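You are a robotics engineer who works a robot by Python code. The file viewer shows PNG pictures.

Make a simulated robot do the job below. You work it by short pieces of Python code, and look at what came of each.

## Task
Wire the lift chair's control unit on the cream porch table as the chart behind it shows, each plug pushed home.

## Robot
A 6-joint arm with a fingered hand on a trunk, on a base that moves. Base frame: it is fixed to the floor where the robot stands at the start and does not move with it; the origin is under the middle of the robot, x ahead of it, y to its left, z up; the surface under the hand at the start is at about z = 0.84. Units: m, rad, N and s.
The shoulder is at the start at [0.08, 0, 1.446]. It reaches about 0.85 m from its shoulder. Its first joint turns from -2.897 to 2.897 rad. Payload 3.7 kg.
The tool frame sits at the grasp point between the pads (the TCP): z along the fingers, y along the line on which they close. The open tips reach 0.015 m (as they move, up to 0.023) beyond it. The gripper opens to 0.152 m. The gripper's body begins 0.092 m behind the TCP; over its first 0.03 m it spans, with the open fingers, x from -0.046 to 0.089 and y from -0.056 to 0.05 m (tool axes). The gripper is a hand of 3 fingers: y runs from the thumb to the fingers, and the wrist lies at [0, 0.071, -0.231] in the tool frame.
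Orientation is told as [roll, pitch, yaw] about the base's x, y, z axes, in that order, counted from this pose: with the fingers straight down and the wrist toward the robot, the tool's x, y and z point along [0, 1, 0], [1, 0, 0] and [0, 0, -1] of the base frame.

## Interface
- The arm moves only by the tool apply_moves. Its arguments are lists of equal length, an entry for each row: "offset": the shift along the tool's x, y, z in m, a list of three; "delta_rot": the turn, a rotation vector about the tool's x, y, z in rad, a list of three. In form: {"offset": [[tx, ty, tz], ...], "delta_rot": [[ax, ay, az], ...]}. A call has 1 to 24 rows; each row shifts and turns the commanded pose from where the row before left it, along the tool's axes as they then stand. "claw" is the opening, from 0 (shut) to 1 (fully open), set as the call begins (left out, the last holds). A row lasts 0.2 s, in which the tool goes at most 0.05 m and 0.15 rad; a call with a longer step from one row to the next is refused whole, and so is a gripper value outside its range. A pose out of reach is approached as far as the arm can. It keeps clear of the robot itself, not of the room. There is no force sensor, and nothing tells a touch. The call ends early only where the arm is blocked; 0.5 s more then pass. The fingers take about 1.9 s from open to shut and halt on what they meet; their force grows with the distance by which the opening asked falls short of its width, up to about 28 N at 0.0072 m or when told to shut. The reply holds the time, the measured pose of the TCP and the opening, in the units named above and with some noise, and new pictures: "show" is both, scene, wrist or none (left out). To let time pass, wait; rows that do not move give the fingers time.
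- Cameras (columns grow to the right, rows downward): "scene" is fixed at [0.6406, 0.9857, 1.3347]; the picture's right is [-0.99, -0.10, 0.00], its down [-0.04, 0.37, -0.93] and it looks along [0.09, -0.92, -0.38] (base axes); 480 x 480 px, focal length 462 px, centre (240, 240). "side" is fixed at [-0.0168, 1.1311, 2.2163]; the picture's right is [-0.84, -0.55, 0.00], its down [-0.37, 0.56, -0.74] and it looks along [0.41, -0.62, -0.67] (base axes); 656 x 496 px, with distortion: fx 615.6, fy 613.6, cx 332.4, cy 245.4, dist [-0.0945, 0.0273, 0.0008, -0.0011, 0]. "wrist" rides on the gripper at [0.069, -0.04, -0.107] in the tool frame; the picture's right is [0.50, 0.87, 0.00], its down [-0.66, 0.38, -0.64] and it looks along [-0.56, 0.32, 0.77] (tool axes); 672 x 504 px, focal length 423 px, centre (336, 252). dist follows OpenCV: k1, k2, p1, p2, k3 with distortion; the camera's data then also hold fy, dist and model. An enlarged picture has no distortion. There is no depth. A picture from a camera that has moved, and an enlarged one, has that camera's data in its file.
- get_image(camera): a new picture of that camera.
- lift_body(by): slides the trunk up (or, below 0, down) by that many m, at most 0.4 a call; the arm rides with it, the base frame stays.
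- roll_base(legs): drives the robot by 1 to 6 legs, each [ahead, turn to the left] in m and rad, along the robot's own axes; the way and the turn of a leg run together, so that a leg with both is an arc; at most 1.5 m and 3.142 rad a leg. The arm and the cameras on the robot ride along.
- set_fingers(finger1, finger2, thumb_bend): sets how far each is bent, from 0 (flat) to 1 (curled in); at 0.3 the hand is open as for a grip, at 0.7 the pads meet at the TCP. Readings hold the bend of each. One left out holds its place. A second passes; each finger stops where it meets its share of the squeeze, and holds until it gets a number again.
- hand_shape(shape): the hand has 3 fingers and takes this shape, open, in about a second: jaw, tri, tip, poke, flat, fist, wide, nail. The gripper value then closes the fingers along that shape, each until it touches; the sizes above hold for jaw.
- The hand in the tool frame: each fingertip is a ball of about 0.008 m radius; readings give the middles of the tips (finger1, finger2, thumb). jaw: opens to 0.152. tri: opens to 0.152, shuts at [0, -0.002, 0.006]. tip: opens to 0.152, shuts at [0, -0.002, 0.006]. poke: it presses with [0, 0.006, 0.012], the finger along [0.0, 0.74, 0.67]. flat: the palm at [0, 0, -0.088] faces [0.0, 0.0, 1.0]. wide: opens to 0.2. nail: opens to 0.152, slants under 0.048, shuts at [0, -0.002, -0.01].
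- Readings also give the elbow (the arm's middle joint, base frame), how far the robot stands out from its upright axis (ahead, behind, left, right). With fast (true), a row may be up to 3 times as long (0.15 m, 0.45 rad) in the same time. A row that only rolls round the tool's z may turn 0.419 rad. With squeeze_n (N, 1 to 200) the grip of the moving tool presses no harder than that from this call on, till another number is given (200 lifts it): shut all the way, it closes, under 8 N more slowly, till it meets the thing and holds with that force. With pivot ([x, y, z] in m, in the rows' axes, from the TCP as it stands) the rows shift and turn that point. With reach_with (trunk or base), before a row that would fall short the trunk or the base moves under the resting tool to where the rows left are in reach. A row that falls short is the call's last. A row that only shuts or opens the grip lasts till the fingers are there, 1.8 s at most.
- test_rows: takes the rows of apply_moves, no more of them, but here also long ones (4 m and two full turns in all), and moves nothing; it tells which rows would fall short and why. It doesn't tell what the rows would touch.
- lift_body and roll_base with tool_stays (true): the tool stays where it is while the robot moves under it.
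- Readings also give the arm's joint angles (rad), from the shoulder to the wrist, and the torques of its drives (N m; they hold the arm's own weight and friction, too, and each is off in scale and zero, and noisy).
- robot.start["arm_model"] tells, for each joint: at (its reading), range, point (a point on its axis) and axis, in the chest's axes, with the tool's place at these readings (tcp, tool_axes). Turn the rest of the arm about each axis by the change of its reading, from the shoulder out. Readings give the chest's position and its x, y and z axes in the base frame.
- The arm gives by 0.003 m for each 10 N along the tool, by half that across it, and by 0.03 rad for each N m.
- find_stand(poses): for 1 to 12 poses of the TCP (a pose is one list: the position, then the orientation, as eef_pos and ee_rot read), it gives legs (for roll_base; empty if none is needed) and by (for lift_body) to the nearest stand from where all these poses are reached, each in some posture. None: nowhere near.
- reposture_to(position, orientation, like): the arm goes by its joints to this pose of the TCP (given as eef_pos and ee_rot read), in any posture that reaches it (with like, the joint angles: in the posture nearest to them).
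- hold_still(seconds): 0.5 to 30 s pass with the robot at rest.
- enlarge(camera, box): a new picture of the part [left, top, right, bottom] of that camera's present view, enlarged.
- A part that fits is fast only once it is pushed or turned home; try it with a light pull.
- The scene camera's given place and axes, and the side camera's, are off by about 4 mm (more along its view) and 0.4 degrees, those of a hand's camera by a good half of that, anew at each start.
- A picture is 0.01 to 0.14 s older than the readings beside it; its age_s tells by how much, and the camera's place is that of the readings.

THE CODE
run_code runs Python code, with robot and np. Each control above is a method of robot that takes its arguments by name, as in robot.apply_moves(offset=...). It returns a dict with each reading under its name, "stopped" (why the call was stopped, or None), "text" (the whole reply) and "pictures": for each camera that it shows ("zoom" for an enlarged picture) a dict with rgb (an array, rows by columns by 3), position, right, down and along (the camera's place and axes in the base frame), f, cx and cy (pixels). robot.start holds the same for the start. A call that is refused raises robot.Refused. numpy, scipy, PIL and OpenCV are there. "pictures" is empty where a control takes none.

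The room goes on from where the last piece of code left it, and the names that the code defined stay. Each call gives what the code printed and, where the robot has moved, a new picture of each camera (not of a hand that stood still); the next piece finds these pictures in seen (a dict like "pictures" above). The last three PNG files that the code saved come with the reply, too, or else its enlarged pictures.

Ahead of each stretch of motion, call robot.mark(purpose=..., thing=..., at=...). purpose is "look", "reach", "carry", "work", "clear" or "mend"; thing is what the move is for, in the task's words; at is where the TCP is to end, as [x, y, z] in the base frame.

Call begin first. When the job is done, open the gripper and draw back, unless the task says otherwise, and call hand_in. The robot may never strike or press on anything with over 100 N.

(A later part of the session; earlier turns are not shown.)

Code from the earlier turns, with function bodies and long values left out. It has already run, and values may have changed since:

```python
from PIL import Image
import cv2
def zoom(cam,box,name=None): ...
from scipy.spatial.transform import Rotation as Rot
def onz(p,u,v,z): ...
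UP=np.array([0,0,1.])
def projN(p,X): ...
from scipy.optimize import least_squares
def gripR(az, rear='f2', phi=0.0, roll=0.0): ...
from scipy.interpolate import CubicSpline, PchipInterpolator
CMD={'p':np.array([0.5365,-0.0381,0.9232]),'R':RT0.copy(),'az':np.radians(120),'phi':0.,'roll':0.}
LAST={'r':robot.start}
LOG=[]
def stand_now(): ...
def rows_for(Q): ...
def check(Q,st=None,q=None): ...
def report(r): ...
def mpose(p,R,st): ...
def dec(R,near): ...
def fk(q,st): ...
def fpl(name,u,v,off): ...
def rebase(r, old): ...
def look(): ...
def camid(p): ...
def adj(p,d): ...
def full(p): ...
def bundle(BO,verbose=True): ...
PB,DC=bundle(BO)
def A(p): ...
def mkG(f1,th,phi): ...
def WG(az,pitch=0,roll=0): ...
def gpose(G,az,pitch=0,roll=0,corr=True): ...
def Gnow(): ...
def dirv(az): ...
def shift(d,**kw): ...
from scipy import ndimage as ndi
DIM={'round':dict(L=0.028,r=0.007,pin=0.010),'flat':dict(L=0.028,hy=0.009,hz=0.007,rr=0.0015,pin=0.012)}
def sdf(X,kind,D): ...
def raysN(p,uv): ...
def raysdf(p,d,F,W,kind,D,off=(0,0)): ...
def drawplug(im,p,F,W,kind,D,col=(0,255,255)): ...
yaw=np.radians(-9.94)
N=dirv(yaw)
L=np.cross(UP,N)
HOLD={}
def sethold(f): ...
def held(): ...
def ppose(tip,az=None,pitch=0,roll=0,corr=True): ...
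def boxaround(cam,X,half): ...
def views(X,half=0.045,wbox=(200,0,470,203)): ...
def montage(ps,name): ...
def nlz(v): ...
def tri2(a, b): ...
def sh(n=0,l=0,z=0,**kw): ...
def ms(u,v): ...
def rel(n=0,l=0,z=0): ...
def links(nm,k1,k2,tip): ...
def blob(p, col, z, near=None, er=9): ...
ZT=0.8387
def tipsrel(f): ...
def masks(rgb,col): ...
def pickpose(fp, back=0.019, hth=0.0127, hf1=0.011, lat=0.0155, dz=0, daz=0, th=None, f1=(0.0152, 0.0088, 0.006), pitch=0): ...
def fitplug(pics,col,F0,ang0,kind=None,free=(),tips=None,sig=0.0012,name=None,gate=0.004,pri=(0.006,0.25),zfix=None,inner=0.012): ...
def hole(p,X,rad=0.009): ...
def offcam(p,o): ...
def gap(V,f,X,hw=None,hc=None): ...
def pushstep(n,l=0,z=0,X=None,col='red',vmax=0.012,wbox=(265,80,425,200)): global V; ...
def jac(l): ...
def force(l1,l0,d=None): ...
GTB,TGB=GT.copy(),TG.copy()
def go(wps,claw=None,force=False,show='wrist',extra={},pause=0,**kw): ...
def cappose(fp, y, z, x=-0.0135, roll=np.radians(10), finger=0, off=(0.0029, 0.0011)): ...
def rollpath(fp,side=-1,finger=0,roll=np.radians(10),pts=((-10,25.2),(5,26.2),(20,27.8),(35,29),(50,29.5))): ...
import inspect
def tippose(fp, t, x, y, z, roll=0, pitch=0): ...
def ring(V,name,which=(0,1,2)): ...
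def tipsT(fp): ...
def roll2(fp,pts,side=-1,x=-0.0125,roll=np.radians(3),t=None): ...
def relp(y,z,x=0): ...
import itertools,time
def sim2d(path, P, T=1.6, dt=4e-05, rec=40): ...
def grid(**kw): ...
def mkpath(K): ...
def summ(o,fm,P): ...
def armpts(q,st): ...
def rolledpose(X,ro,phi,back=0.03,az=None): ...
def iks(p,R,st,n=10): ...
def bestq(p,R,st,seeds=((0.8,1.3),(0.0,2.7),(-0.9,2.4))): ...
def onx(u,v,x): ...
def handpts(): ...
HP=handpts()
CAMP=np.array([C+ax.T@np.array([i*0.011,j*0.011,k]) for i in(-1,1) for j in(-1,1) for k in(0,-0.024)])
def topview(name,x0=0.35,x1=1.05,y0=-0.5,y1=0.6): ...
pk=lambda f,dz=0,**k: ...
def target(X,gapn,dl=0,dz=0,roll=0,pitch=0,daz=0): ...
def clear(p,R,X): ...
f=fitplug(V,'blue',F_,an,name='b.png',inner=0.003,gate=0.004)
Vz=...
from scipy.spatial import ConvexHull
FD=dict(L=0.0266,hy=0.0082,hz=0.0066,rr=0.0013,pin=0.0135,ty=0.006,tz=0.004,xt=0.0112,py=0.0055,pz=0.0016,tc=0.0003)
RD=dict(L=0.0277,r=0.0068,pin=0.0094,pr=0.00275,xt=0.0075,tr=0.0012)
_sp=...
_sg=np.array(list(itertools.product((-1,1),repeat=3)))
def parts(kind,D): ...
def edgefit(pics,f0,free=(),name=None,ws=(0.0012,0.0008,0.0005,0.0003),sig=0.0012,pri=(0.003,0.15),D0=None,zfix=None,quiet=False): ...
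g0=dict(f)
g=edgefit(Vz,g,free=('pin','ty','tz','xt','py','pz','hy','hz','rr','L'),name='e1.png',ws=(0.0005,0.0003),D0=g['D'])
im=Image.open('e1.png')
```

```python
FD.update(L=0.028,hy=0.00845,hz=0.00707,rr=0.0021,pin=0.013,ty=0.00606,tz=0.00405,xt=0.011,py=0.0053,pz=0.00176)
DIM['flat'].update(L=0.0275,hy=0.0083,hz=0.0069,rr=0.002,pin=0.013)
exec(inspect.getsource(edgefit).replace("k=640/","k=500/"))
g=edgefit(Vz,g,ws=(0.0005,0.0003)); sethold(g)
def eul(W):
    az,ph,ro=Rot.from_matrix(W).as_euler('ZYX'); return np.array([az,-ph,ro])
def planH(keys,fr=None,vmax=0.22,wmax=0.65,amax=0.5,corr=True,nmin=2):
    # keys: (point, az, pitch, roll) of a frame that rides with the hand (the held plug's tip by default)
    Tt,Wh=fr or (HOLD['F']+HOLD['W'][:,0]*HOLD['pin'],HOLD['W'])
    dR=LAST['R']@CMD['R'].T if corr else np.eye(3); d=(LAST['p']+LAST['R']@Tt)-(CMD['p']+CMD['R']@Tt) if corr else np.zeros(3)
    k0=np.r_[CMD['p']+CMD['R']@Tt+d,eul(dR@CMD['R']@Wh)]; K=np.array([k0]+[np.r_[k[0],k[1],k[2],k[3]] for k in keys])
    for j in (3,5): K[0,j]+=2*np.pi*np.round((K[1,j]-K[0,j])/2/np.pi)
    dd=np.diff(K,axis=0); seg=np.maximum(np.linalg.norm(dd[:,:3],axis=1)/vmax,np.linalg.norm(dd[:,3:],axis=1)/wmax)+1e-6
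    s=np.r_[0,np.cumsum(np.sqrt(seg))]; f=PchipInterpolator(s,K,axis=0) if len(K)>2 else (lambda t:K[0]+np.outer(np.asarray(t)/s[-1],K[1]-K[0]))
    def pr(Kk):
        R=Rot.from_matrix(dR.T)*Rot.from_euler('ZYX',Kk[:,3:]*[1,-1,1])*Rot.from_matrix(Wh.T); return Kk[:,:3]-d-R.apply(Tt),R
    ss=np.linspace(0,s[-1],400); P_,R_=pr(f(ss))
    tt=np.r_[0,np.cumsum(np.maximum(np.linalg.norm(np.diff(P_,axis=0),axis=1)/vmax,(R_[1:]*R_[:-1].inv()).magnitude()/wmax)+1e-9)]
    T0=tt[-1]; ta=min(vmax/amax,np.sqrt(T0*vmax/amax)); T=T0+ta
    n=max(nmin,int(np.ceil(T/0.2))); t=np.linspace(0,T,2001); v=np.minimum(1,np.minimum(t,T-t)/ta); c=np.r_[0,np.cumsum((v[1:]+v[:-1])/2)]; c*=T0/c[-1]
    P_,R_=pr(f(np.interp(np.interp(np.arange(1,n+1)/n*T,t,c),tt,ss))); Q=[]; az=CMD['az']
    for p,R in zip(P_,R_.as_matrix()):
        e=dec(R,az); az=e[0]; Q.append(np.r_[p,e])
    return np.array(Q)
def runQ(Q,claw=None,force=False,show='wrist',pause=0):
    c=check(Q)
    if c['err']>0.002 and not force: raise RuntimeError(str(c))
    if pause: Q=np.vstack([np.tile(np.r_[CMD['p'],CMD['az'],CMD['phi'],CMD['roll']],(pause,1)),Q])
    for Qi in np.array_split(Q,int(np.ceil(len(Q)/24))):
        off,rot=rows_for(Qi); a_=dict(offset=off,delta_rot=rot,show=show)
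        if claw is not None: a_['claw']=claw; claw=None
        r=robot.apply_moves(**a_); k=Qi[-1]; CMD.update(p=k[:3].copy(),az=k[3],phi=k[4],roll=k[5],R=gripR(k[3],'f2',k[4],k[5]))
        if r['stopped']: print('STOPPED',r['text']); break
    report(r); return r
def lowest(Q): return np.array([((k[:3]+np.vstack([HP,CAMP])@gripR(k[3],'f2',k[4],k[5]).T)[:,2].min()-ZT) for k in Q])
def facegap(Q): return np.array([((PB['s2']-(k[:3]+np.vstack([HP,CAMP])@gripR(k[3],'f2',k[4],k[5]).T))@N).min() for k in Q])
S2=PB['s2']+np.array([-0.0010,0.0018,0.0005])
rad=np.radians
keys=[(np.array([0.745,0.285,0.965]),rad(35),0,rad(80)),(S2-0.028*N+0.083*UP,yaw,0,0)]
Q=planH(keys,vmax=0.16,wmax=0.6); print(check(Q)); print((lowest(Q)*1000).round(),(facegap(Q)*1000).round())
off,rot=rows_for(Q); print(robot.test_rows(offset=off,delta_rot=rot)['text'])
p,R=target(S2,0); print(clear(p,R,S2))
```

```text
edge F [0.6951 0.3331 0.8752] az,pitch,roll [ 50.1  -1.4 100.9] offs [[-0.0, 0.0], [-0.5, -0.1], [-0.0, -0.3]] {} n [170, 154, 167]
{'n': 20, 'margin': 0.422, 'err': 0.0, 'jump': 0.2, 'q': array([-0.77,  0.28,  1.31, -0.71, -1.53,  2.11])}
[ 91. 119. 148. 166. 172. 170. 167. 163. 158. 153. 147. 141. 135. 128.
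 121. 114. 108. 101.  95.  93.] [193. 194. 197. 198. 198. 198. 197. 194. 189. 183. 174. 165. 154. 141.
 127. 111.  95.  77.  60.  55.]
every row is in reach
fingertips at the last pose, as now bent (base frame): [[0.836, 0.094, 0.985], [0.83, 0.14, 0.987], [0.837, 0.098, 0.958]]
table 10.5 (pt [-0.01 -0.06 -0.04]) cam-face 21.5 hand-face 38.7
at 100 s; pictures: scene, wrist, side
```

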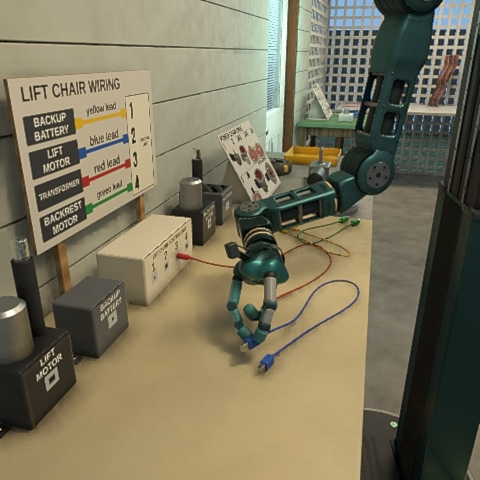

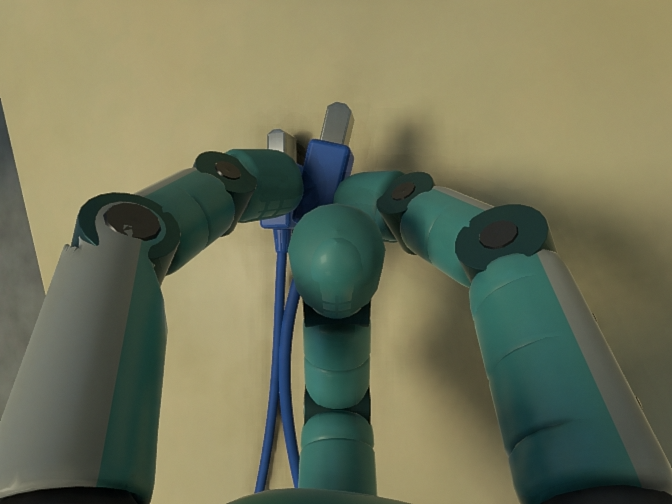

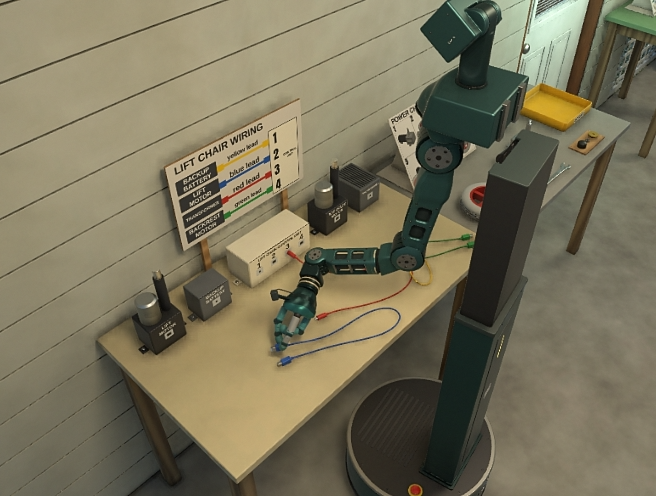

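```python
robot.mark(purpose='carry',thing='blue lead plug to socket 2',at=list(target(S2,0.028,dz=0.008)[0]))
r=runQ(Q)
F_,an=held(); print(F_,np.degrees(an))
V=views(F_-0.01*N,half=0.04,wbox=(275,90,395,180)); montage(V,'a.png')
def fheld(offs=None):
    F_,an=held(); return dict(F=F_,ang=an,kind=HOLD['kind'],offs=np.zeros((0,3)) if offs is None else offs)
g=edgefit(V[:1],fheld(),name='b.png')
print(np.degrees(an)); print('low',lowest(Q[-1:]))
```

```text
t 104.5 stop None eef [0.828  0.0959 0.9796] cam-cmd [ 0.3  1.6 -1. ] mm rot [-0.42  0.31 -0.01] deg eef-cmd [-1.8 -0.4 -0.4]
  bend [0.71, 0.95, 0.35] tips [[0.006, 0.0033, 0.0044], [0.0179, -0.011, -0.0378], [0.0, -0.0217, 0.0088]] q [-0.777, 0.29, 0.0, 1.297, -0.71, -1.538, 2.121] tau [0.18, 9.46, 0.73, 5.33, -0.81, -0.11, -0.09]
[0.8534 0.0822 0.9701] [-9.757  -0.3476 -0.4963]
edge F [0.8537 0.0821 0.9699] az,pitch,roll [-6.   1.8 -0.1] offs [[0.0, 0.0]] {} n [175]
[-9.757  -0.3476 -0.4963]
low [0.0933]
at 104 s; pictures: scene, wrist, side, a.png, b.png
```

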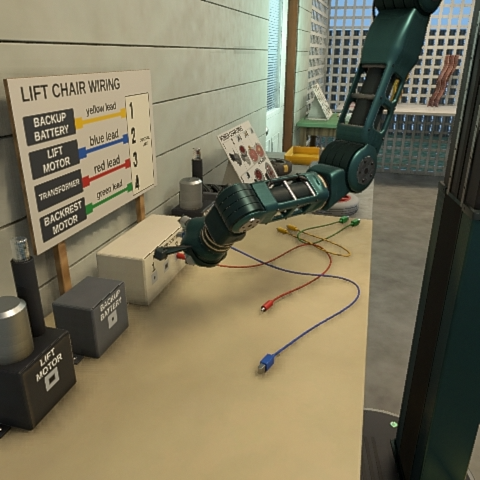

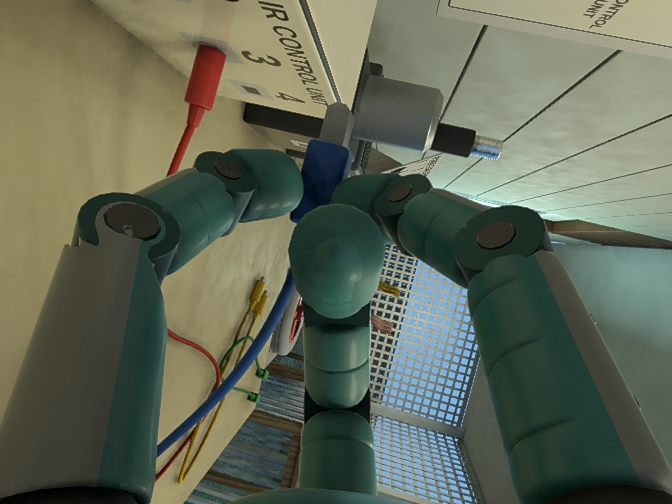

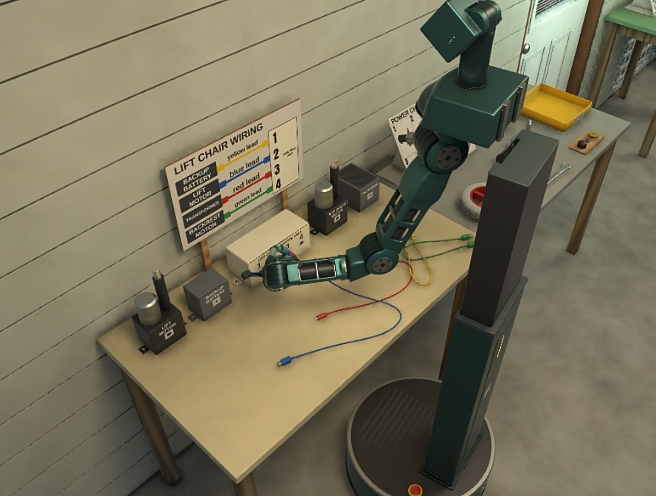

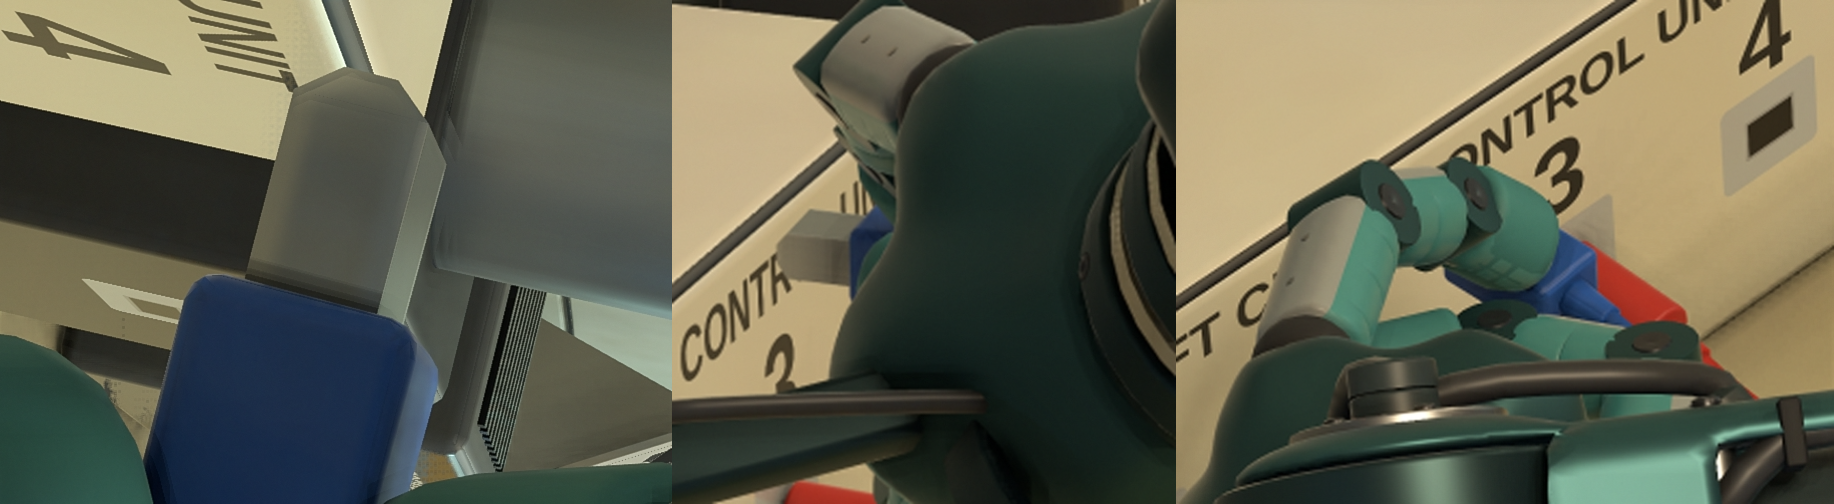

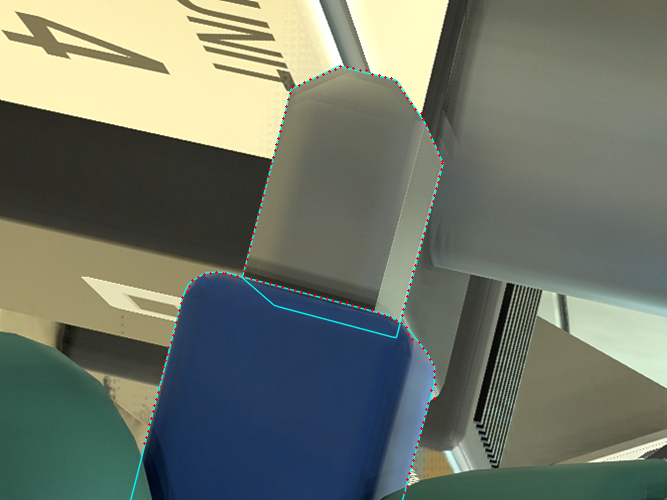

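```python
old=stand_now()
r=robot.lift_body(by=-0.075); rebase(r,old); CMD['p']=CMD['p']; report(r); look(); print(r['chest position'],old)
F_,an=held(); print(F_,np.degrees(an))
V=views(S2-0.02*N,half=0.04,wbox=(255,20,455,170)); montage(V,'a.png')
Vz=[zoom('wrist',(275,90,395,180)),V[1]]
g=edgefit(Vz,fheld(),name='b.png',ws=(0.0015,0.001,0.0005,0.0003))
print('socket - tip',nlz(S2-g['tip']))
```

```text
t 105.9 stop None eef [0.8284 0.0976 0.9052] eef-cmd [-1.4  1.3  1.4]
  bend [0.71, 0.95, 0.35] tips [[0.006, 0.0033, 0.0044], [0.0179, -0.011, -0.0378], [0.0, -0.0217, 0.0088]] q [-0.777, 0.286, 0.0, 1.302, -0.709, -1.538, 2.119] tau [-0.19, 10.37, 1.12, 4.81, -0.94, 0.11, 0.11]
cam-cmd [-0.   0.8  0.8] rot [-0.25  0.29  0.07]
[0.3518, -0.0016, 1.3703] (0.3514, 0.0013, -0.003, 1.4465)
[0.8532 0.0815 0.8956] [-9.6701 -0.3572 -0.3213]
edge F [0.8534 0.0815 0.8954] az,pitch,roll [-6.   1.6  0.2] offs [[-0.0, -0.0], [1.4, -1.5]] {} n [173, 134]
socket - tip [31.2507 -2.6804 -7.4442]
at 106 s; pictures: scene, wrist, side, a.png, b.png
```

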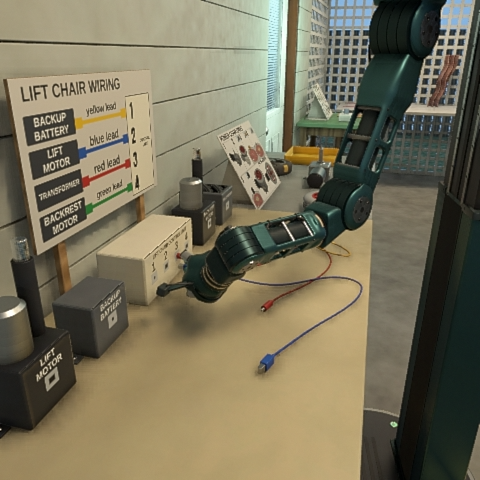

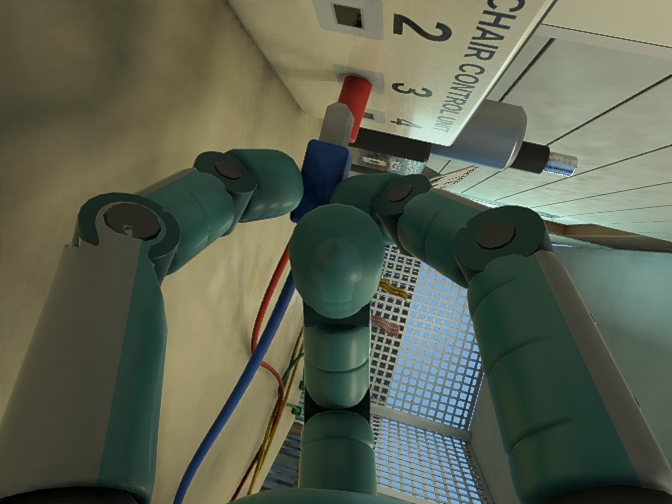

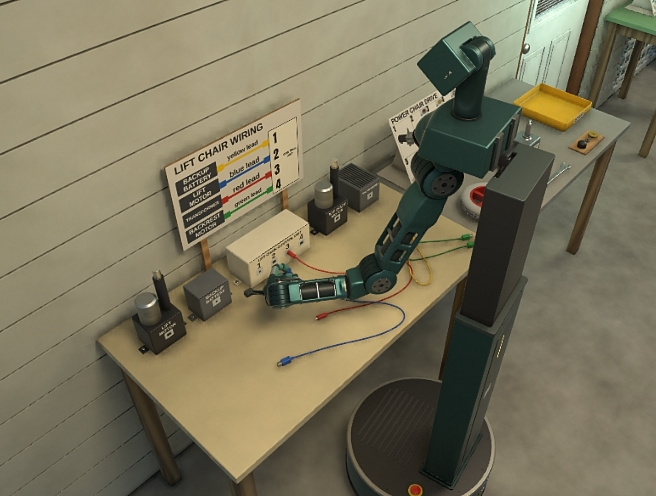

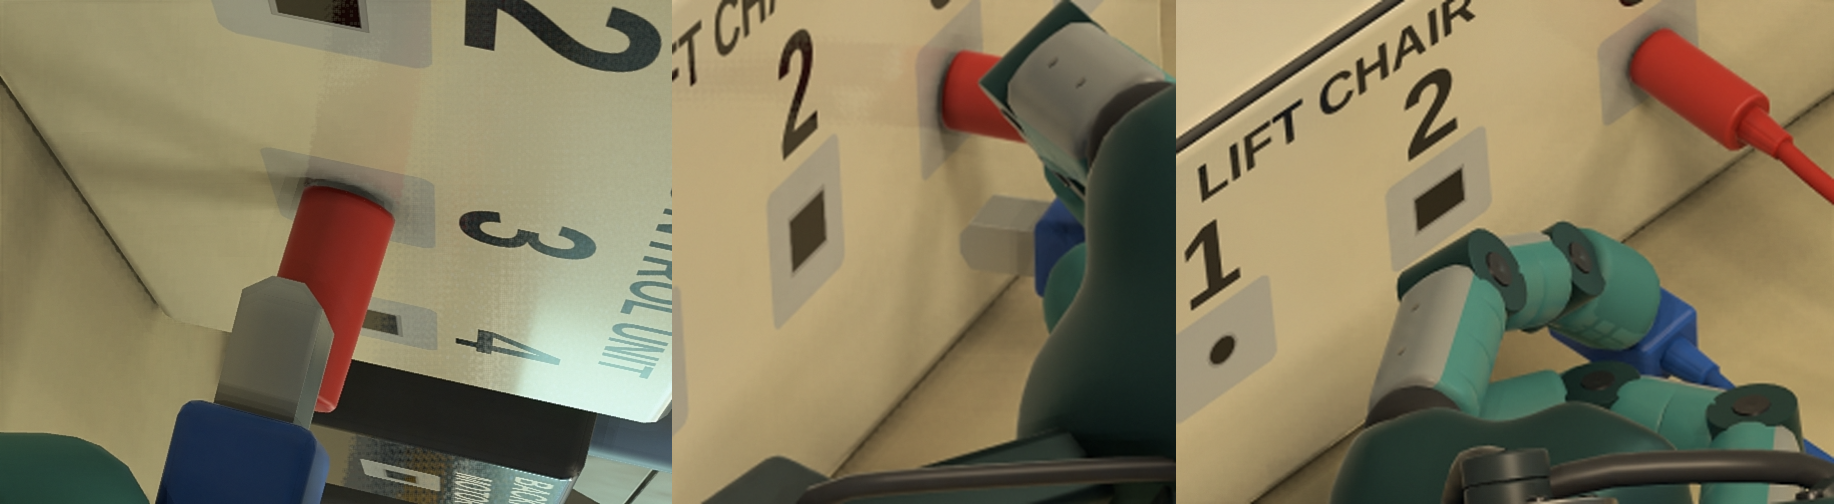

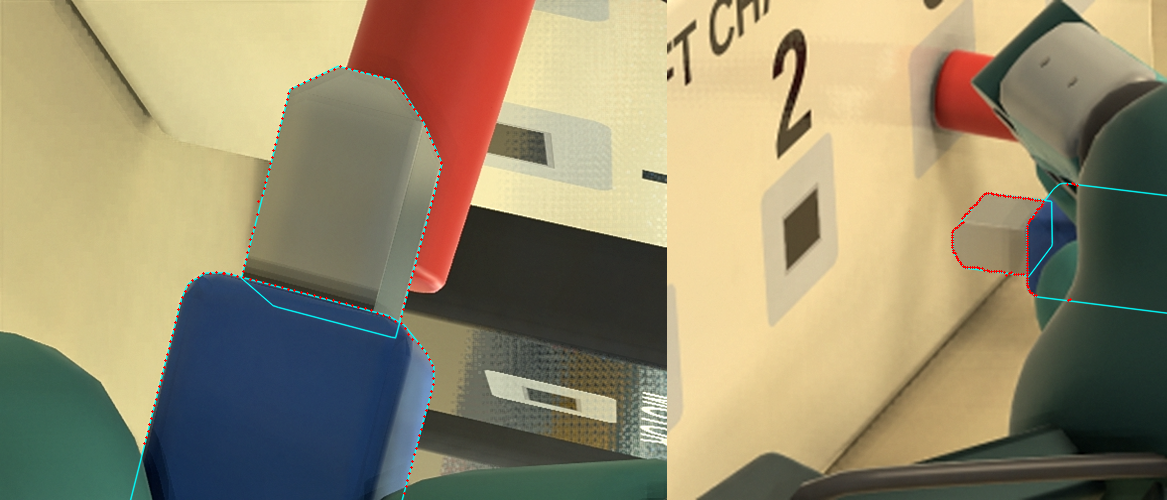

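```python
sethold(g)
def holefit(p,X,off=(0,0),hw=0.00655,hh=0.0045,name=None):
    # centre of the flat hole on the face's plane by its edges
    p=A(p); IM=cv2.GaussianBlur(np.sqrt(p['rgb'].astype('f4')).mean(2),(0,0),0.9); o=-off[0]*p['right']-off[1]*p['down']
    u,v=hole(dict(p,**{}) if False else p0_,X+o) if False else (None,None)
    return u,v
p,R=target(S2,0); print(clear(p,R,S2))
Q=planH([(S2-0.006*N,yaw,0,0)],vmax=0.04); print(check(Q),lowest(Q).min())
r=runQ(Q)
V=views(S2-0.015*N,half=0.035,wbox=(275,60,395,150)); montage(V,'a.png')
Vz=[zoom('wrist',(275,90,395,180)),V[1],V[2]]
g=edgefit(Vz,fheld(g['offs']),name='b.png',ws=(0.0015,0.001,0.0005,0.0003))
print('socket - tip',nlz(S2-g['tip']))
```

```text
table 11.7 (pt [-0.01 -0.06 -0.04]) cam-face 9.8 hand-face 35.7
{'n': 4, 'margin': 0.485, 'err': 0.0, 'jump': 0.06, 'q': array([-0.7 ,  0.4 ,  1.11, -0.69, -1.49,  2.15])} 0.01110537085079255
t 107.0 stop None eef [0.8545 0.0919 0.8968] cam-cmd [0.3 0.9 1.7] mm rot [ 0.1   0.16 -0.2 ] deg eef-cmd [-1.3  0.1 -0.7]
  bend [0.75, 0.95, 0.67] tips [[-0.001, -0.0008, -0.0002], [0.0179, -0.011, -0.0378], [-0.0002, -0.0158, 0.0055]] q [-0.71, 0.403, 0.0, 1.108, -0.688, -1.494, 2.164] tau [0.31, 11.21, 1.33, 5.0, -0.72, -0.08, 0.05]
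edge F [0.8793 0.0754 0.8878] az,pitch,roll [-9.6  0.7 -2.4] offs [[-0.0, -0.0], [1.4, -1.3], [0.5, 0.2]] {} n [72, 62, 35]
socket - tip [ 4.5734 -0.3441  0.4089]
at 107 s; pictures: scene, wrist, side, a.png, b.png
```

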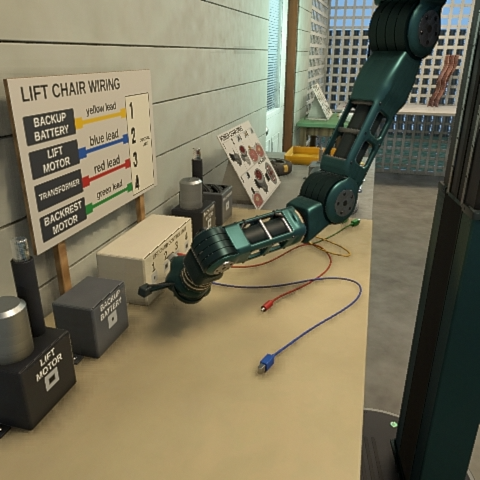

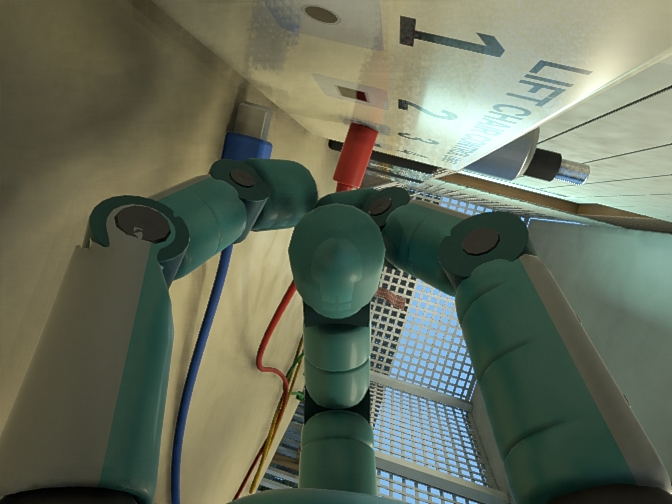

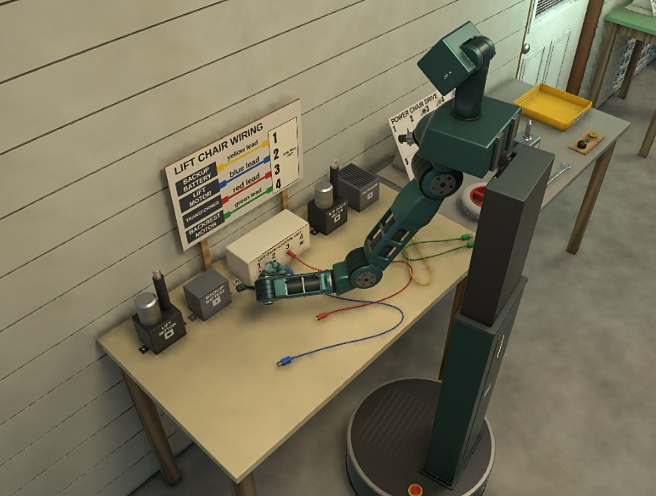

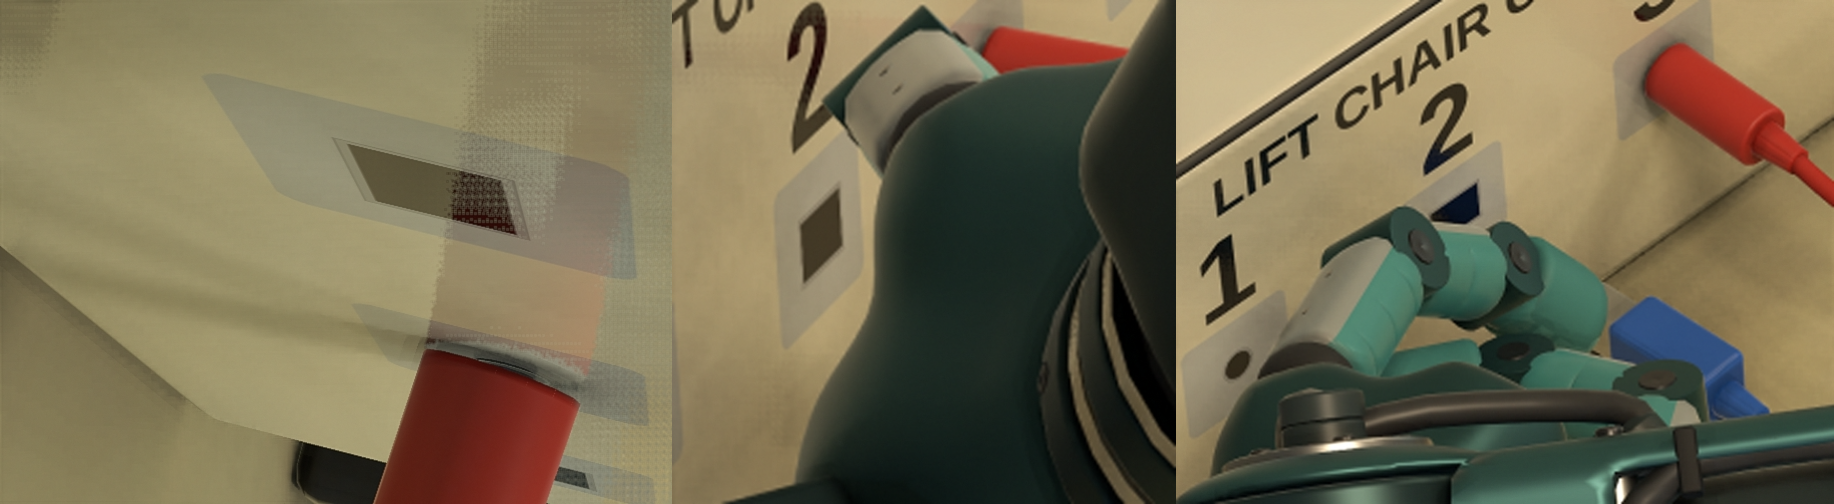

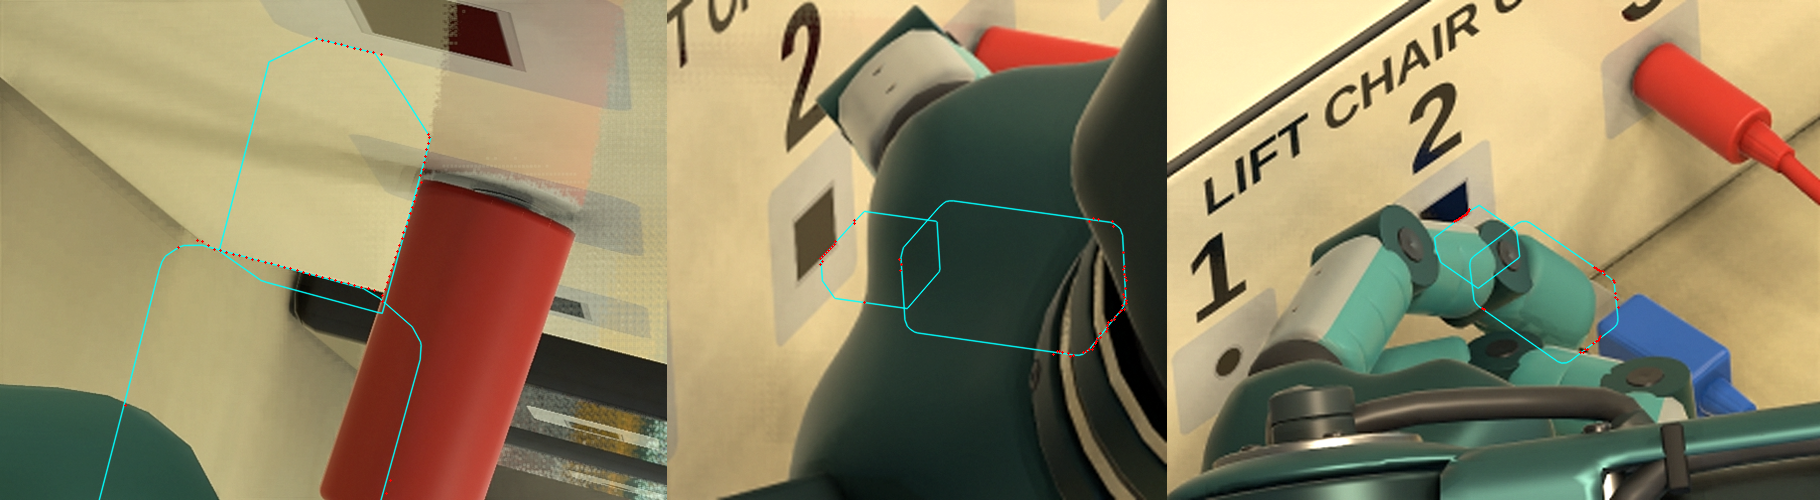

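```python
Xb=np.array([0.865,0.075,ZT+0.007])
V=views(Xb,half=0.04,wbox=(180,70,320,175)); montage(V,'a.png'); print([p.get('age_s') for p in V])
pw=A(V[0]); print(onz(pw,340,300,ZT+0.007), blob(V[2],'blue',ZT+0.008,Xb))
```

```text
[0.034, 0.108, 0.074]
[0.8715 0.0375 0.8457] [(array([0.8694, 0.0435, 0.8467]), np.float64(36.7))]
at 107 s; pictures: a.png
```

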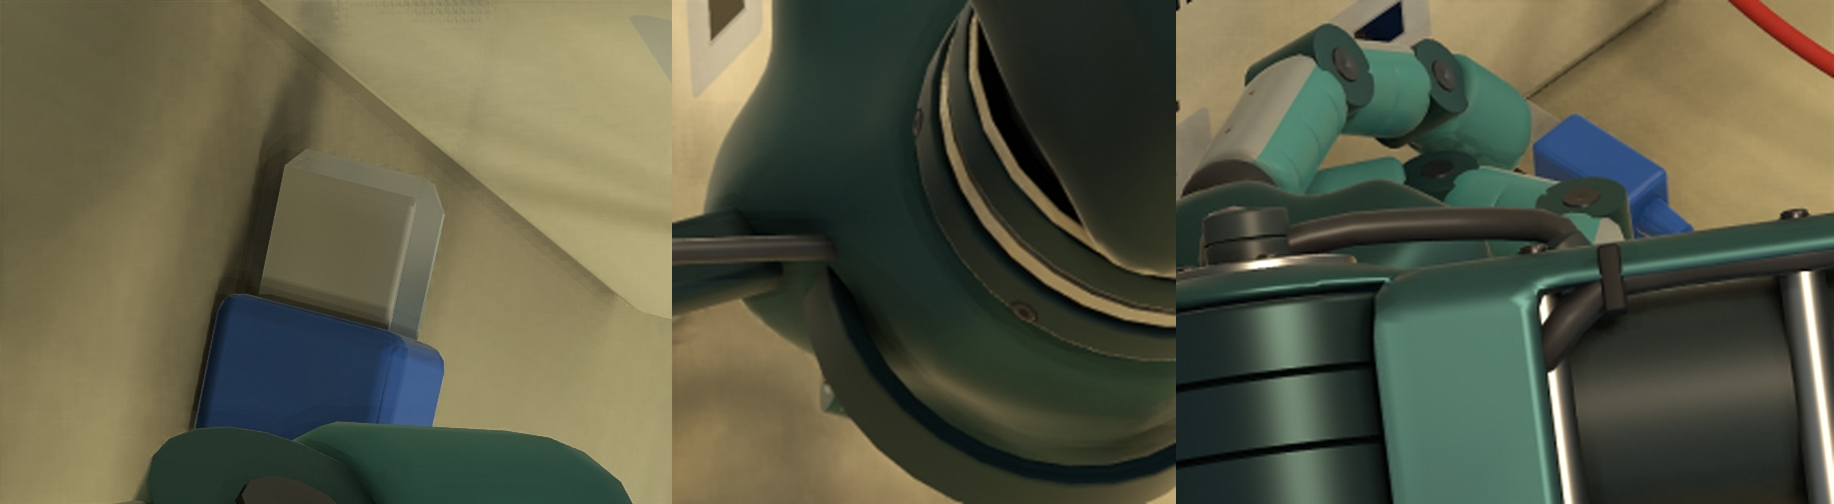

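```python
for l_ in LOG:
    f1,f2,th=[np.array(t) for t in l_['fingertips']]
    print('%.1f'%l_['t'],l_['bend'],l_.get('shape'),'f1',(f1*1000).round(1),'th',(th*1000).round(1),'d %.1f'%(np.linalg.norm(f1-th)*1000),'eef',np.round(l_['eef_pos'],3))
```

```text
9, 0.6] fingers f1 [24.  14.1  6.5] th [  0.9 -27.9   6. ] d 47.9 eef [0.435 0.111 0.924]
6.7 [0.6, 0.95, 0.36] fingers f1 [24.  14.1  6.5] th [  0.9 -27.9   6. ] d 47.9 eef [0.694 0.108 0.924]
7.5 [0.62, 0.95, 0.63] fingers f1 [21.1 12.5  6.1] th [ -0.1 -15.4  -0.2] d 35.6 eef [0.694 0.108 0.925]
8.4 [0.62, 0.95, 0.57] fingers f1 [21.1 12.5  6.1] th [  0.3 -27.5   1.5] d 45.3 eef [0.694 0.108 0.925]
9.9 [0.62, 0.95, 0.57] fingers f1 [21.1 12.5  6.1] th [  0.3 -27.5   1.5] d 45.3 eef [0.695 0.118 0.864]
10.7 [0.62, 0.95, 0.61] fingers f1 [21.1 12.5  6.1] th [ -0.2 -21.    0.7] d 40.1 eef [0.695 0.118 0.864]
11.8 [0.62, 0.95, 0.6] fingers f1 [21.1 12.5  6.1] th [  0.2 -19.3  -2.5] d 39.0 eef [0.698 0.117 0.847]
13.0 [0.62, 0.95, 0.6] fingers f1 [20.  12.2  5.2] th [  1.  -17.6  -2.8] d 36.2 eef [0.699 0.117 0.846]
14.1 [0.64, 0.95, 0.68] fingers f1 [14.3  8.1 10.7] th [ -0.3 -12.3   3.1] d 26.2 eef [0.697 0.117 0.852]
15.7 [0.64, 0.95, 0.68] fingers f1 [14.3  8.1 10.7] th [  0.7 -11.5   3.6] d 24.9 eef [0.699 0.117 0.89 ]
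18.8 [0.64, 0.95, 0.68] fingers f1 [14.3  8.1 10.7] th [  0.7 -11.5   3.6] d 24.9 eef [0.833 0.021 0.897]
19.8 [0.64, 0.95, 0.68] fingers f1 [14.3  8.1 10.7] th [  0.7 -11.5   3.6] d 24.9 eef [0.846 0.024 0.898]
21.5 [0.7, 0.95, 0.69] fingers f1 [5.  3.3 8.3] th [-0.2 -9.2  3.1] d 14.5 eef [0.861 0.02  0.9  ]
23.1 [0.71, 0.95, 0.69] fingers f1 [3.8 2.  8. ] th [-0.2 -9.2  3.1] d 12.9 eef [0.84  0.032 0.885]
24.1 [0.62, 0.95, 0.58] fingers f1 [19.8 12.2  6.9] th [ -0.8 -25.8   0.6] d 43.7 eef [0.84  0.031 0.886]
26.2 [0.61, 0.95, 0.58] fingers f1 [21.1 12.3  7.2] th [ -0.2 -25.2   0.3] d 43.7 eef [0.84  0.041 0.85 ]
26.9 [0.61, 0.95, 0.58] fingers f1 [21.1 12.3  7.2] th [  0.5 -23.8  -2.4] d 42.7 eef [0.84  0.042 0.846]
28.2 [0.66, 0.95, 0.84] fingers f1 [14.9  9.6  4.3] th [ -0.5  13.  -10.8] d 21.8 eef [0.844 0.041 0.849]
29.9 [0.72, 0.96, 0.81] fingers f1 [5.4 3.6 0.3] th [ -0.2  10.7 -11.4] d 14.8 eef [0.838 0.043 0.868]
30.8 [0.61, 0.95, 0.61] fingers f1 [22.3 12.5  5.7] th [ -0.6 -19.6   0. ] d 39.8 eef [0.838 0.043 0.87 ]
32.8 [0.61, 0.95, 0.58] fingers f1 [22.3 12.5  5.7] th [ -0.5 -24.6   0.2] d 43.9 eef [0.826 0.029 0.849]
34.1 [0.64, 0.95, 0.79] fingers f1 [14.6  8.9  9.8] th [ 0.3  8.5 -8.8] d 23.5 eef [0.831 0.029 0.854]
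35.5 [0.7, 0.95, 0.7] fingers f1 [7.7 4.  6.8] th [-0.4 -6.4  2.3] d 13.9 eef [0.823 0.031 0.876]
36.5 [0.6, 0.95, 0.65] fingers f1 [24.2 13.9  5.6] th [  0.2 -14.1  -0.3] d 37.3 eef [0.823 0.031 0.876]
39.1 [0.6, 0.95, 0.65] fingers f1 [24.2 13.9  5.6] th [  0.2 -14.1  -0.3] d 37.3 eef [0.824 0.032 0.876]
40.7 [0.6, 0.95, 0.64] fingers f1 [24.2 13.9  5.6] th [  0.  -14.3  -2.2] d 38.0 eef [0.826 0.026 0.848]
41.3 [0.6, 0.95, 0.64] fingers f1 [24.2 13.9  5.6] th [ -0.2 -14.9   0.3] d 38.1 eef [0.831 0.026 0.849]
42.6 [0.67, 0.95, 0.62] fingers f1 [11.   6.4  7.2] th [  0.6 -15.2  -2.9] d 26.0 eef [0.832 0.024 0.852]
44.0 [0.59, 0.95, 0.66] fingers f1 [24.9 13.3  7. ] th [ 0.6 -7.2 -3.6] d 33.5 eef [0.83  0.026 0.849]
45.4 [0.59, 0.95, 0.64] fingers f1 [24.8 14.9  6.5] th [  0.2 -15.5   0.2] d 39.6 eef [0.828 0.026 0.88 ]
47.8 [0.66, 0.65, 0.65] jaw f1 [15.   7.9  6.6] th [  0.  -16.8   5.7] d 28.9 eef [0.828 0.026 0.88 ]
49.1 [0.6, 0.89, 0.66] fingers f1 [23.3 13.9  6.5] th [  0.  -16.8   5.7] d 38.5 eef [0.828 0.026 0.88 ]
50.1 [0.6, 0.95, 0.67] fingers f1 [23.3 13.9  6.5] th [  0.  -16.8   5.7] d 38.5 eef [0.828 0.026 0.88 ]
51.6 [0.6, 0.95, 0.67] fingers f1 [22.8 14.2  5.3] th [  0.2 -15.9   6.2] d 37.7 eef [0.823 0.032 0.853]
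52.9 [0.6, 0.95, 0.35] fingers f1 [22.2 12.8  6.7] th [  0.4 -17.    6. ] d 36.9 eef [0.828 0.025 0.852]
54.2 [0.71, 0.95, 0.35] fingers f1 [7.2 3.9 5.4] th [  0.1 -19.7   6.3] d 24.7 eef [0.829 0.024 0.853]
56.8 [0.71, 0.95, 0.35] fingers f1 [5.5 3.6 4.4] th [  0.1 -19.7   6.3] d 24.0 eef [0.829 0.015 0.898]
58.1 [0.71, 0.95, 0.35] fingers f1 [5.5 3.6 4.4] th [  0.1 -19.7   6.3] d 24.0 eef [0.849 0.012 0.897]
58.8 [0.71, 0.95, 0.35] fingers f1 [6.  2.5 4.7] th [  0.1 -19.7   6.3] d 23.0 eef [0.851 0.01  0.897]
59.3 [0.71, 0.95, 0.35] fingers f1 [6.  2.5 4.7] th [  0.1 -19.7   6.3] d 23.0 eef [0.853 0.01  0.896]
60.2 [0.71, 0.95, 0.35] fingers f1 [5.3 3.1 5.3] th [ -0.6 -21.6   7. ] d 25.5 eef [0.856 0.009 0.896]
60.9 [0.71, 0.95, 0.35] fingers f1 [5.9 2.5 5.3] th [ -0.6 -19.7   7.4] d 23.2 eef [0.854 0.01  0.896]
61.9 [0.75, 0.95, 0.67] fingers f1 [-2.7 -1.8  0.3] th [ -0.1 -16.2   4.6] d 15.3 eef [0.838 0.015 0.896]
63.1 [0.61, 0.95, 0.59] fingers f1 [22.6 12.2  5.9] th [  0.  -23.7   0.4] d 42.8 eef [0.838 0.015 0.896]
65.2 [0.61, 0.95, 0.59] fingers f1 [21.8 13.1  6.2] th [  0.  -23.7   0.4] d 43.2 eef [0.834 0.021 0.882]
65.9 [0.61, 0.95, 0.59] fingers f1 [21.8 13.1  6.2] th [  0.  -23.7   0.4] d 43.2 eef [0.834 0.024 0.882]
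67.1 [0.69, 0.95, 0.68] fingers f1 [9.  5.1 5.8] th [ 0.1 -8.3 -0.8] d 17.4 eef [0.834 0.024 0.882]
68.4 [0.69, 0.95, 0.69] fingers f1 [9.  5.1 5.8] th [-0.4 -5.3 -2.3] d 16.2 eef [0.836 0.022 0.885]
69.3 [0.69, 0.95, 0.68] fingers f1 [9.  5.1 5.8] th [ 0.3 -1.4 -4.7] d 15.1 eef [0.841 0.021 0.886]
70.4 [0.68, 0.95, 0.68] fingers f1 [8.5 5.  7. ] th [ 0.3 -2.9 -1.9] d 14.5 eef [0.841 0.022 0.886]
71.5 [0.63, 0.95, 0.61] fingers f1 [19.5 10.   5.1] th [  0.5 -21.3   0.4] d 36.9 eef [0.839 0.022 0.886]
72.6 [0.63, 0.95, 0.61] fingers f1 [18.8 11.7  5.9] th [ -0.1 -19.8   0. ] d 37.2 eef [0.838 0.024 0.894]
73.9 [0.7, 0.95, 0.65] fingers f1 [8.1 4.6 6.1] th [  0.5 -12.2  -1.6] d 20.0 eef [0.837 0.024 0.893]
75.4 [0.69, 0.95, 0.67] fingers f1 [9.  5.5 5.2] th [ 0.  -7.9 -0.8] d 17.2 eef [0.844 0.022 0.891]
75.9 [0.69, 0.95, 0.67] fingers f1 [9.  5.5 5.2] th [ 0.  -7.9 -0.8] d 17.2 eef [0.844 0.022 0.891]
76.9 [0.7, 0.95, 0.65] fingers f1 [7.3 3.1 6.7] th [-0.2 -9.9 -3.8] d 18.3 eef [0.843 0.022 0.893]
78.4 [0.65, 0.65, 0.65] jaw f1 [14.7  9.   6.1] th [ -0.4 -18.4   7. ] d 31.3 eef [0.825 0.025 0.927]
79.7 [0.6, 0.9, 0.65] fingers f1 [22.7 14.4  6.2] th [ -0.7 -17.3   5.7] d 39.4 eef [0.826 0.025 0.927]
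82.9 [0.6, 0.95, 0.35] fingers f1 [22.7 14.4  6.2] th [ -0.7 -17.3   5.7] d 39.4 eef [0.677 0.312 0.894]
84.1 [0.61, 0.95, 0.35] fingers f1 [22.3 12.9  5.8] th [ -0.7 -17.3   5.7] d 38.0 eef [0.664 0.317 0.871]
85.5 [0.6, 0.95, 0.35] fingers f1 [23.3 14.1  6.8] th [ -0.7 -17.3   5.7] d 39.5 eef [0.69  0.305 0.862]
86.7 [0.6, 0.95, 0.35] fingers f1 [23.3 14.1  6.8] th [ -0.7 -17.3   5.7] d 39.5 eef [0.669 0.316 0.871]
87.8 [0.55, 0.95, 0.35] fingers f1 [32.  18.1  7.7] th [ -0.7 -17.3   5.7] d 48.2 eef [0.677 0.31  0.866]
89.1 [0.6, 0.95, 0.35] fingers f1 [23.9 14.   6.9] th [ -0.7 -17.3   5.7] d 39.8 eef [0.703 0.327 0.888]
90.3 [0.6, 0.72, 0.66] fingers f1 [23.9 14.   6.9] th [ -0.7 -17.3   5.7] d 39.8 eef [0.703 0.327 0.888]
90.8 [0.6, 0.66, 0.65] fingers f1 [23.9 14.   6.9] th [ -0.7 -17.3   5.7] d 39.8 eef [0.703 0.327 0.888]
91.7 [0.6, 0.65, 0.65] fingers f1 [23.9 14.   6.9] th [ -0.7 -17.3   5.7] d 39.8 eef [0.703 0.327 0.879]
92.5 [0.6, 0.65, 0.65] fingers f1 [23.9 14.   6.9] th [ -0.7 -17.3   5.7] d 39.8 eef [0.705 0.327 0.877]
94.0 [0.6, 0.62, 0.65] fingers f1 [23.9 14.   6.9] th [ -0.7 -17.3   5.7] d 39.8 eef [0.72  0.32  0.872]
95.3 [0.6, 0.89, 0.66] fingers f1 [23.9 14.   6.9] th [ -0.5 -16.1   6.2] d 38.8 eef [0.72  0.32  0.872]
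96.8 [0.6, 0.95, 0.35] fingers f1 [23.9 14.   6.9] th [ -0.4 -17.3   5.9] d 39.6 eef [0.679 0.307 0.868]
97.5 [0.6, 0.95, 0.35] fingers f1 [23.9 14.   6.9] th [ -0.4 -17.3   5.9] d 39.6 eef [0.68  0.311 0.855]
98.8 [0.7, 0.95, 0.35] fingers f1 [6.9 4.1 5.3] th [  0.  -21.7   8.8] d 26.9 eef [0.679 0.311 0.856]
99.9 [0.7, 0.95, 0.35] fingers f1 [6.9 4.1 5.3] th [  0.  -21.7   8.8] d 26.9 eef [0.683 0.307 0.885]
104.5 [0.71, 0.95, 0.35] fingers f1 [6.  3.3 4.4] th [  0.  -21.7   8.8] d 26.1 eef [0.828 0.096 0.98 ]
105.9 [0.71, 0.95, 0.35] fingers f1 [6.  3.3 4.4] th [  0.  -21.7   8.8] d 26.1 eef [0.828 0.098 0.905]
107.0 [0.75, 0.95, 0.67] fingers f1 [-1.  -0.8 -0.2] th [ -0.2 -15.8   5.5] d 16.1 eef [0.854 0.092 0.897]
at 107 s; pictures: none, as the robot has not moved
```

```python
V=views(np.array([0.869,0.043,ZT+0.008]),half=0.035,wbox=(190,80,310,170))
f=fitplug([V[0],V[2]],'blue',np.array([0.876,0.041,ZT+0.0084]),[yaw,0,np.pi/2],zfix=ZT+0.0084,pri=(0.01,np.array([0.3,0.02,0.02])),gate=0.005)
fb=edgefit([V[0],V[2]],f,name='a.png',zfix=ZT+0.0084)
print('tip rel s2 (n,l,z)',nlz(fb['tip']-PB['s2']),'rel s3',nlz(fb['tip']-PB['s3']))
GT,TG=GTB,TGB
FRG=lambda:(GT,TG)
G0,W0=Gnow(); print(G0,np.degrees(eul(W0)))
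keys=[(G0-0.035*N+0.02*L+0.035*UP,*(eul(W0)+rad([0,0,14]))),(np.array([0.765,0.115,ZT+0.085]),rad(-20),0,0)]
Q=planH(keys,fr=FRG(),vmax=0.15,wmax=0.7); print(check(Q),(lowest(Q)*1000).round(),(facegap(Q)*1000).round())
```

```text
fit F [0.87   0.0432 0.8479] az,pitch,roll [-8.5 -0.2 89.3] offs [[-0.1, -0.0], [4.1, -1.8]] {} n [169, 234] ok False
edge F [0.8708 0.0458 0.8489] az,pitch,roll [-8.2  0.3 89.5] offs [[-0.0, -0.0], [2.1, -1.5]] {} n [193, 168]
tip rel s2 (n,l,z) [ -9.1529 -28.331  -38.8711] rel s3 [ -9.0022  31.7643 -38.9619]
[0.8658 0.0906 0.8964] [ -4.2842 -14.3422 -80.6923]
{'n': 13, 'margin': 0.158, 'err': 0.0, 'jump': 0.18, 'q': array([-0.56, -0.25,  2.26, -0.19, -1.  ,  2.84])} [ 19.  43.  60.  69.  76.  84.  91.  98. 104. 110. 115. 119. 120.] [ 21.  32.  42.  48.  52.  56.  61.  68.  76.  85.  96. 107. 112.]
at 107 s; pictures: a.png
```

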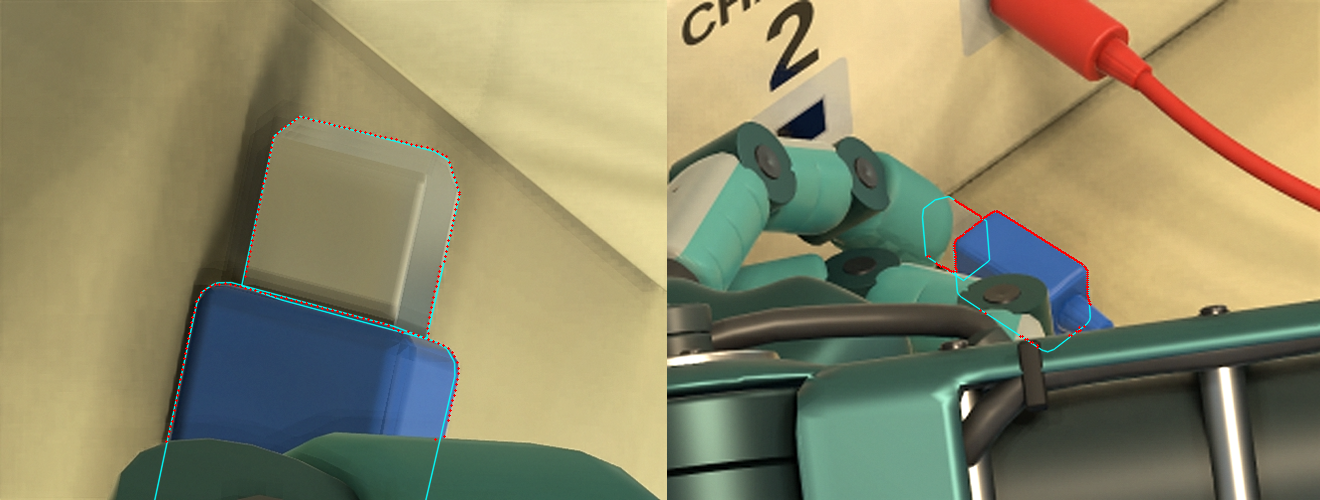

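```python
F1R=np.array([0.0050,0.0030,0.0055]); THR=np.array([0.0,-0.0175,0.006])
GTR,TGR=mkG(F1R,THR,rad(36))
for az_ in (-10,-20,-30,-40):
    R=WG(rad(az_),0,0)@TGR.T; G=fb['F']-0.034*dirv(fb['ang'][0]); G[2]=ZT+0.013
    print(az_,np.degrees(dec(R,0)).round(0),bestq(G-R@GTR,R,stand_now()))
keys=[(G0-0.035*N+0.02*L+0.035*UP,*(eul(W0)+rad([0,0,14]))),(np.array([0.805,0.075,ZT+0.080]),rad(-15),rad(8),0)]
Q=planH(keys,fr=FRG(),vmax=0.15,wmax=0.7); print(check(Q),(lowest(Q)*1000).round(),(facegap(Q)*1000).round())
robot.mark(purpose='mend',thing='blue lead plug',at=list(Q[-1][:3]))
r=runQ(Q)
r=robot.set_fingers(finger1=0.62); report(r); look()
V=views(np.array([0.83,0.04,ZT+0.025]),half=0.08,wbox=(150,0,530,285)); montage(V,'a.png')
```

```text
-10 [ 4. 35. -8.] (np.float64(0.6842592651079418), array([ 0.0095, -0.1737,  0.    ,  1.8814,  0.7328, -0.9472,  1.5314]))
-20 [-6. 35. -8.] (np.float64(0.6708832638563615), array([-0.1172, -0.1886,  0.    ,  1.8947,  0.4795, -0.7741,  1.8538]))
-30 [-16.  35.  -8.] (np.float64(0.6815201258450914), array([-0.2447, -0.1768,  0.    ,  1.8841,  0.1143, -0.686 ,  2.2853]))
-40 [-26.  35.  -8.] (np.float64(0.27321546662231366), array([-0.3578, -0.1398,  0.    ,  1.8499, -0.2675, -0.711 ,  2.7288]))
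{'n': 13, 'margin': 0.328, 'err': 0.0, 'jump': 0.17, 'q': array([-0.3 , -0.28,  2.18,  0.13, -0.77,  2.4 ])} [ 19.  42.  60.  68.  76.  83.  90.  96. 101. 106. 110. 112. 113.] [22. 34. 42. 44. 46. 48. 52. 57. 63. 70. 78. 85. 88.]
t 110.1 stop None eef [0.792  0.0767 0.9166] cam-cmd [-0.7 -1.2  2.1] mm rot [ 0.17  0.01 -0.07] deg eef-cmd [-2.8 -0.  -0.3]
  bend [0.75, 0.95, 0.67] tips [[-0.001, -0.0008, -0.0002], [0.0179, -0.011, -0.0378], [-0.0002, -0.0158, 0.0055]] q [-0.321, -0.288, 0.0, 2.176, 0.115, -0.763, 2.423] tau [-0.13, 1.98, 0.83, 5.98, -0.08, 0.97, -0.09]
t 111.0 stop None eef [0.7922 0.077  0.917 ] eef-cmd [-2.6  0.3  0.1]
  bend [0.62, 0.95, 0.67] tips [[0.0203, 0.0105, 0.0056], [0.0179, -0.011, -0.0378], [-0.0002, -0.0158, 0.0055]] q [-0.325, -0.286, 0.0, 2.176, 0.112, -0.763, 2.426] tau [-0.51, 2.33, 0.98, 6.05, -0.14, 0.84, -0.03]
cam-cmd [-0.4 -0.6  1.5] rot [ 0.06  0.01 -0.14]
at 111 s; pictures: scene, wrist, side, a.png
```

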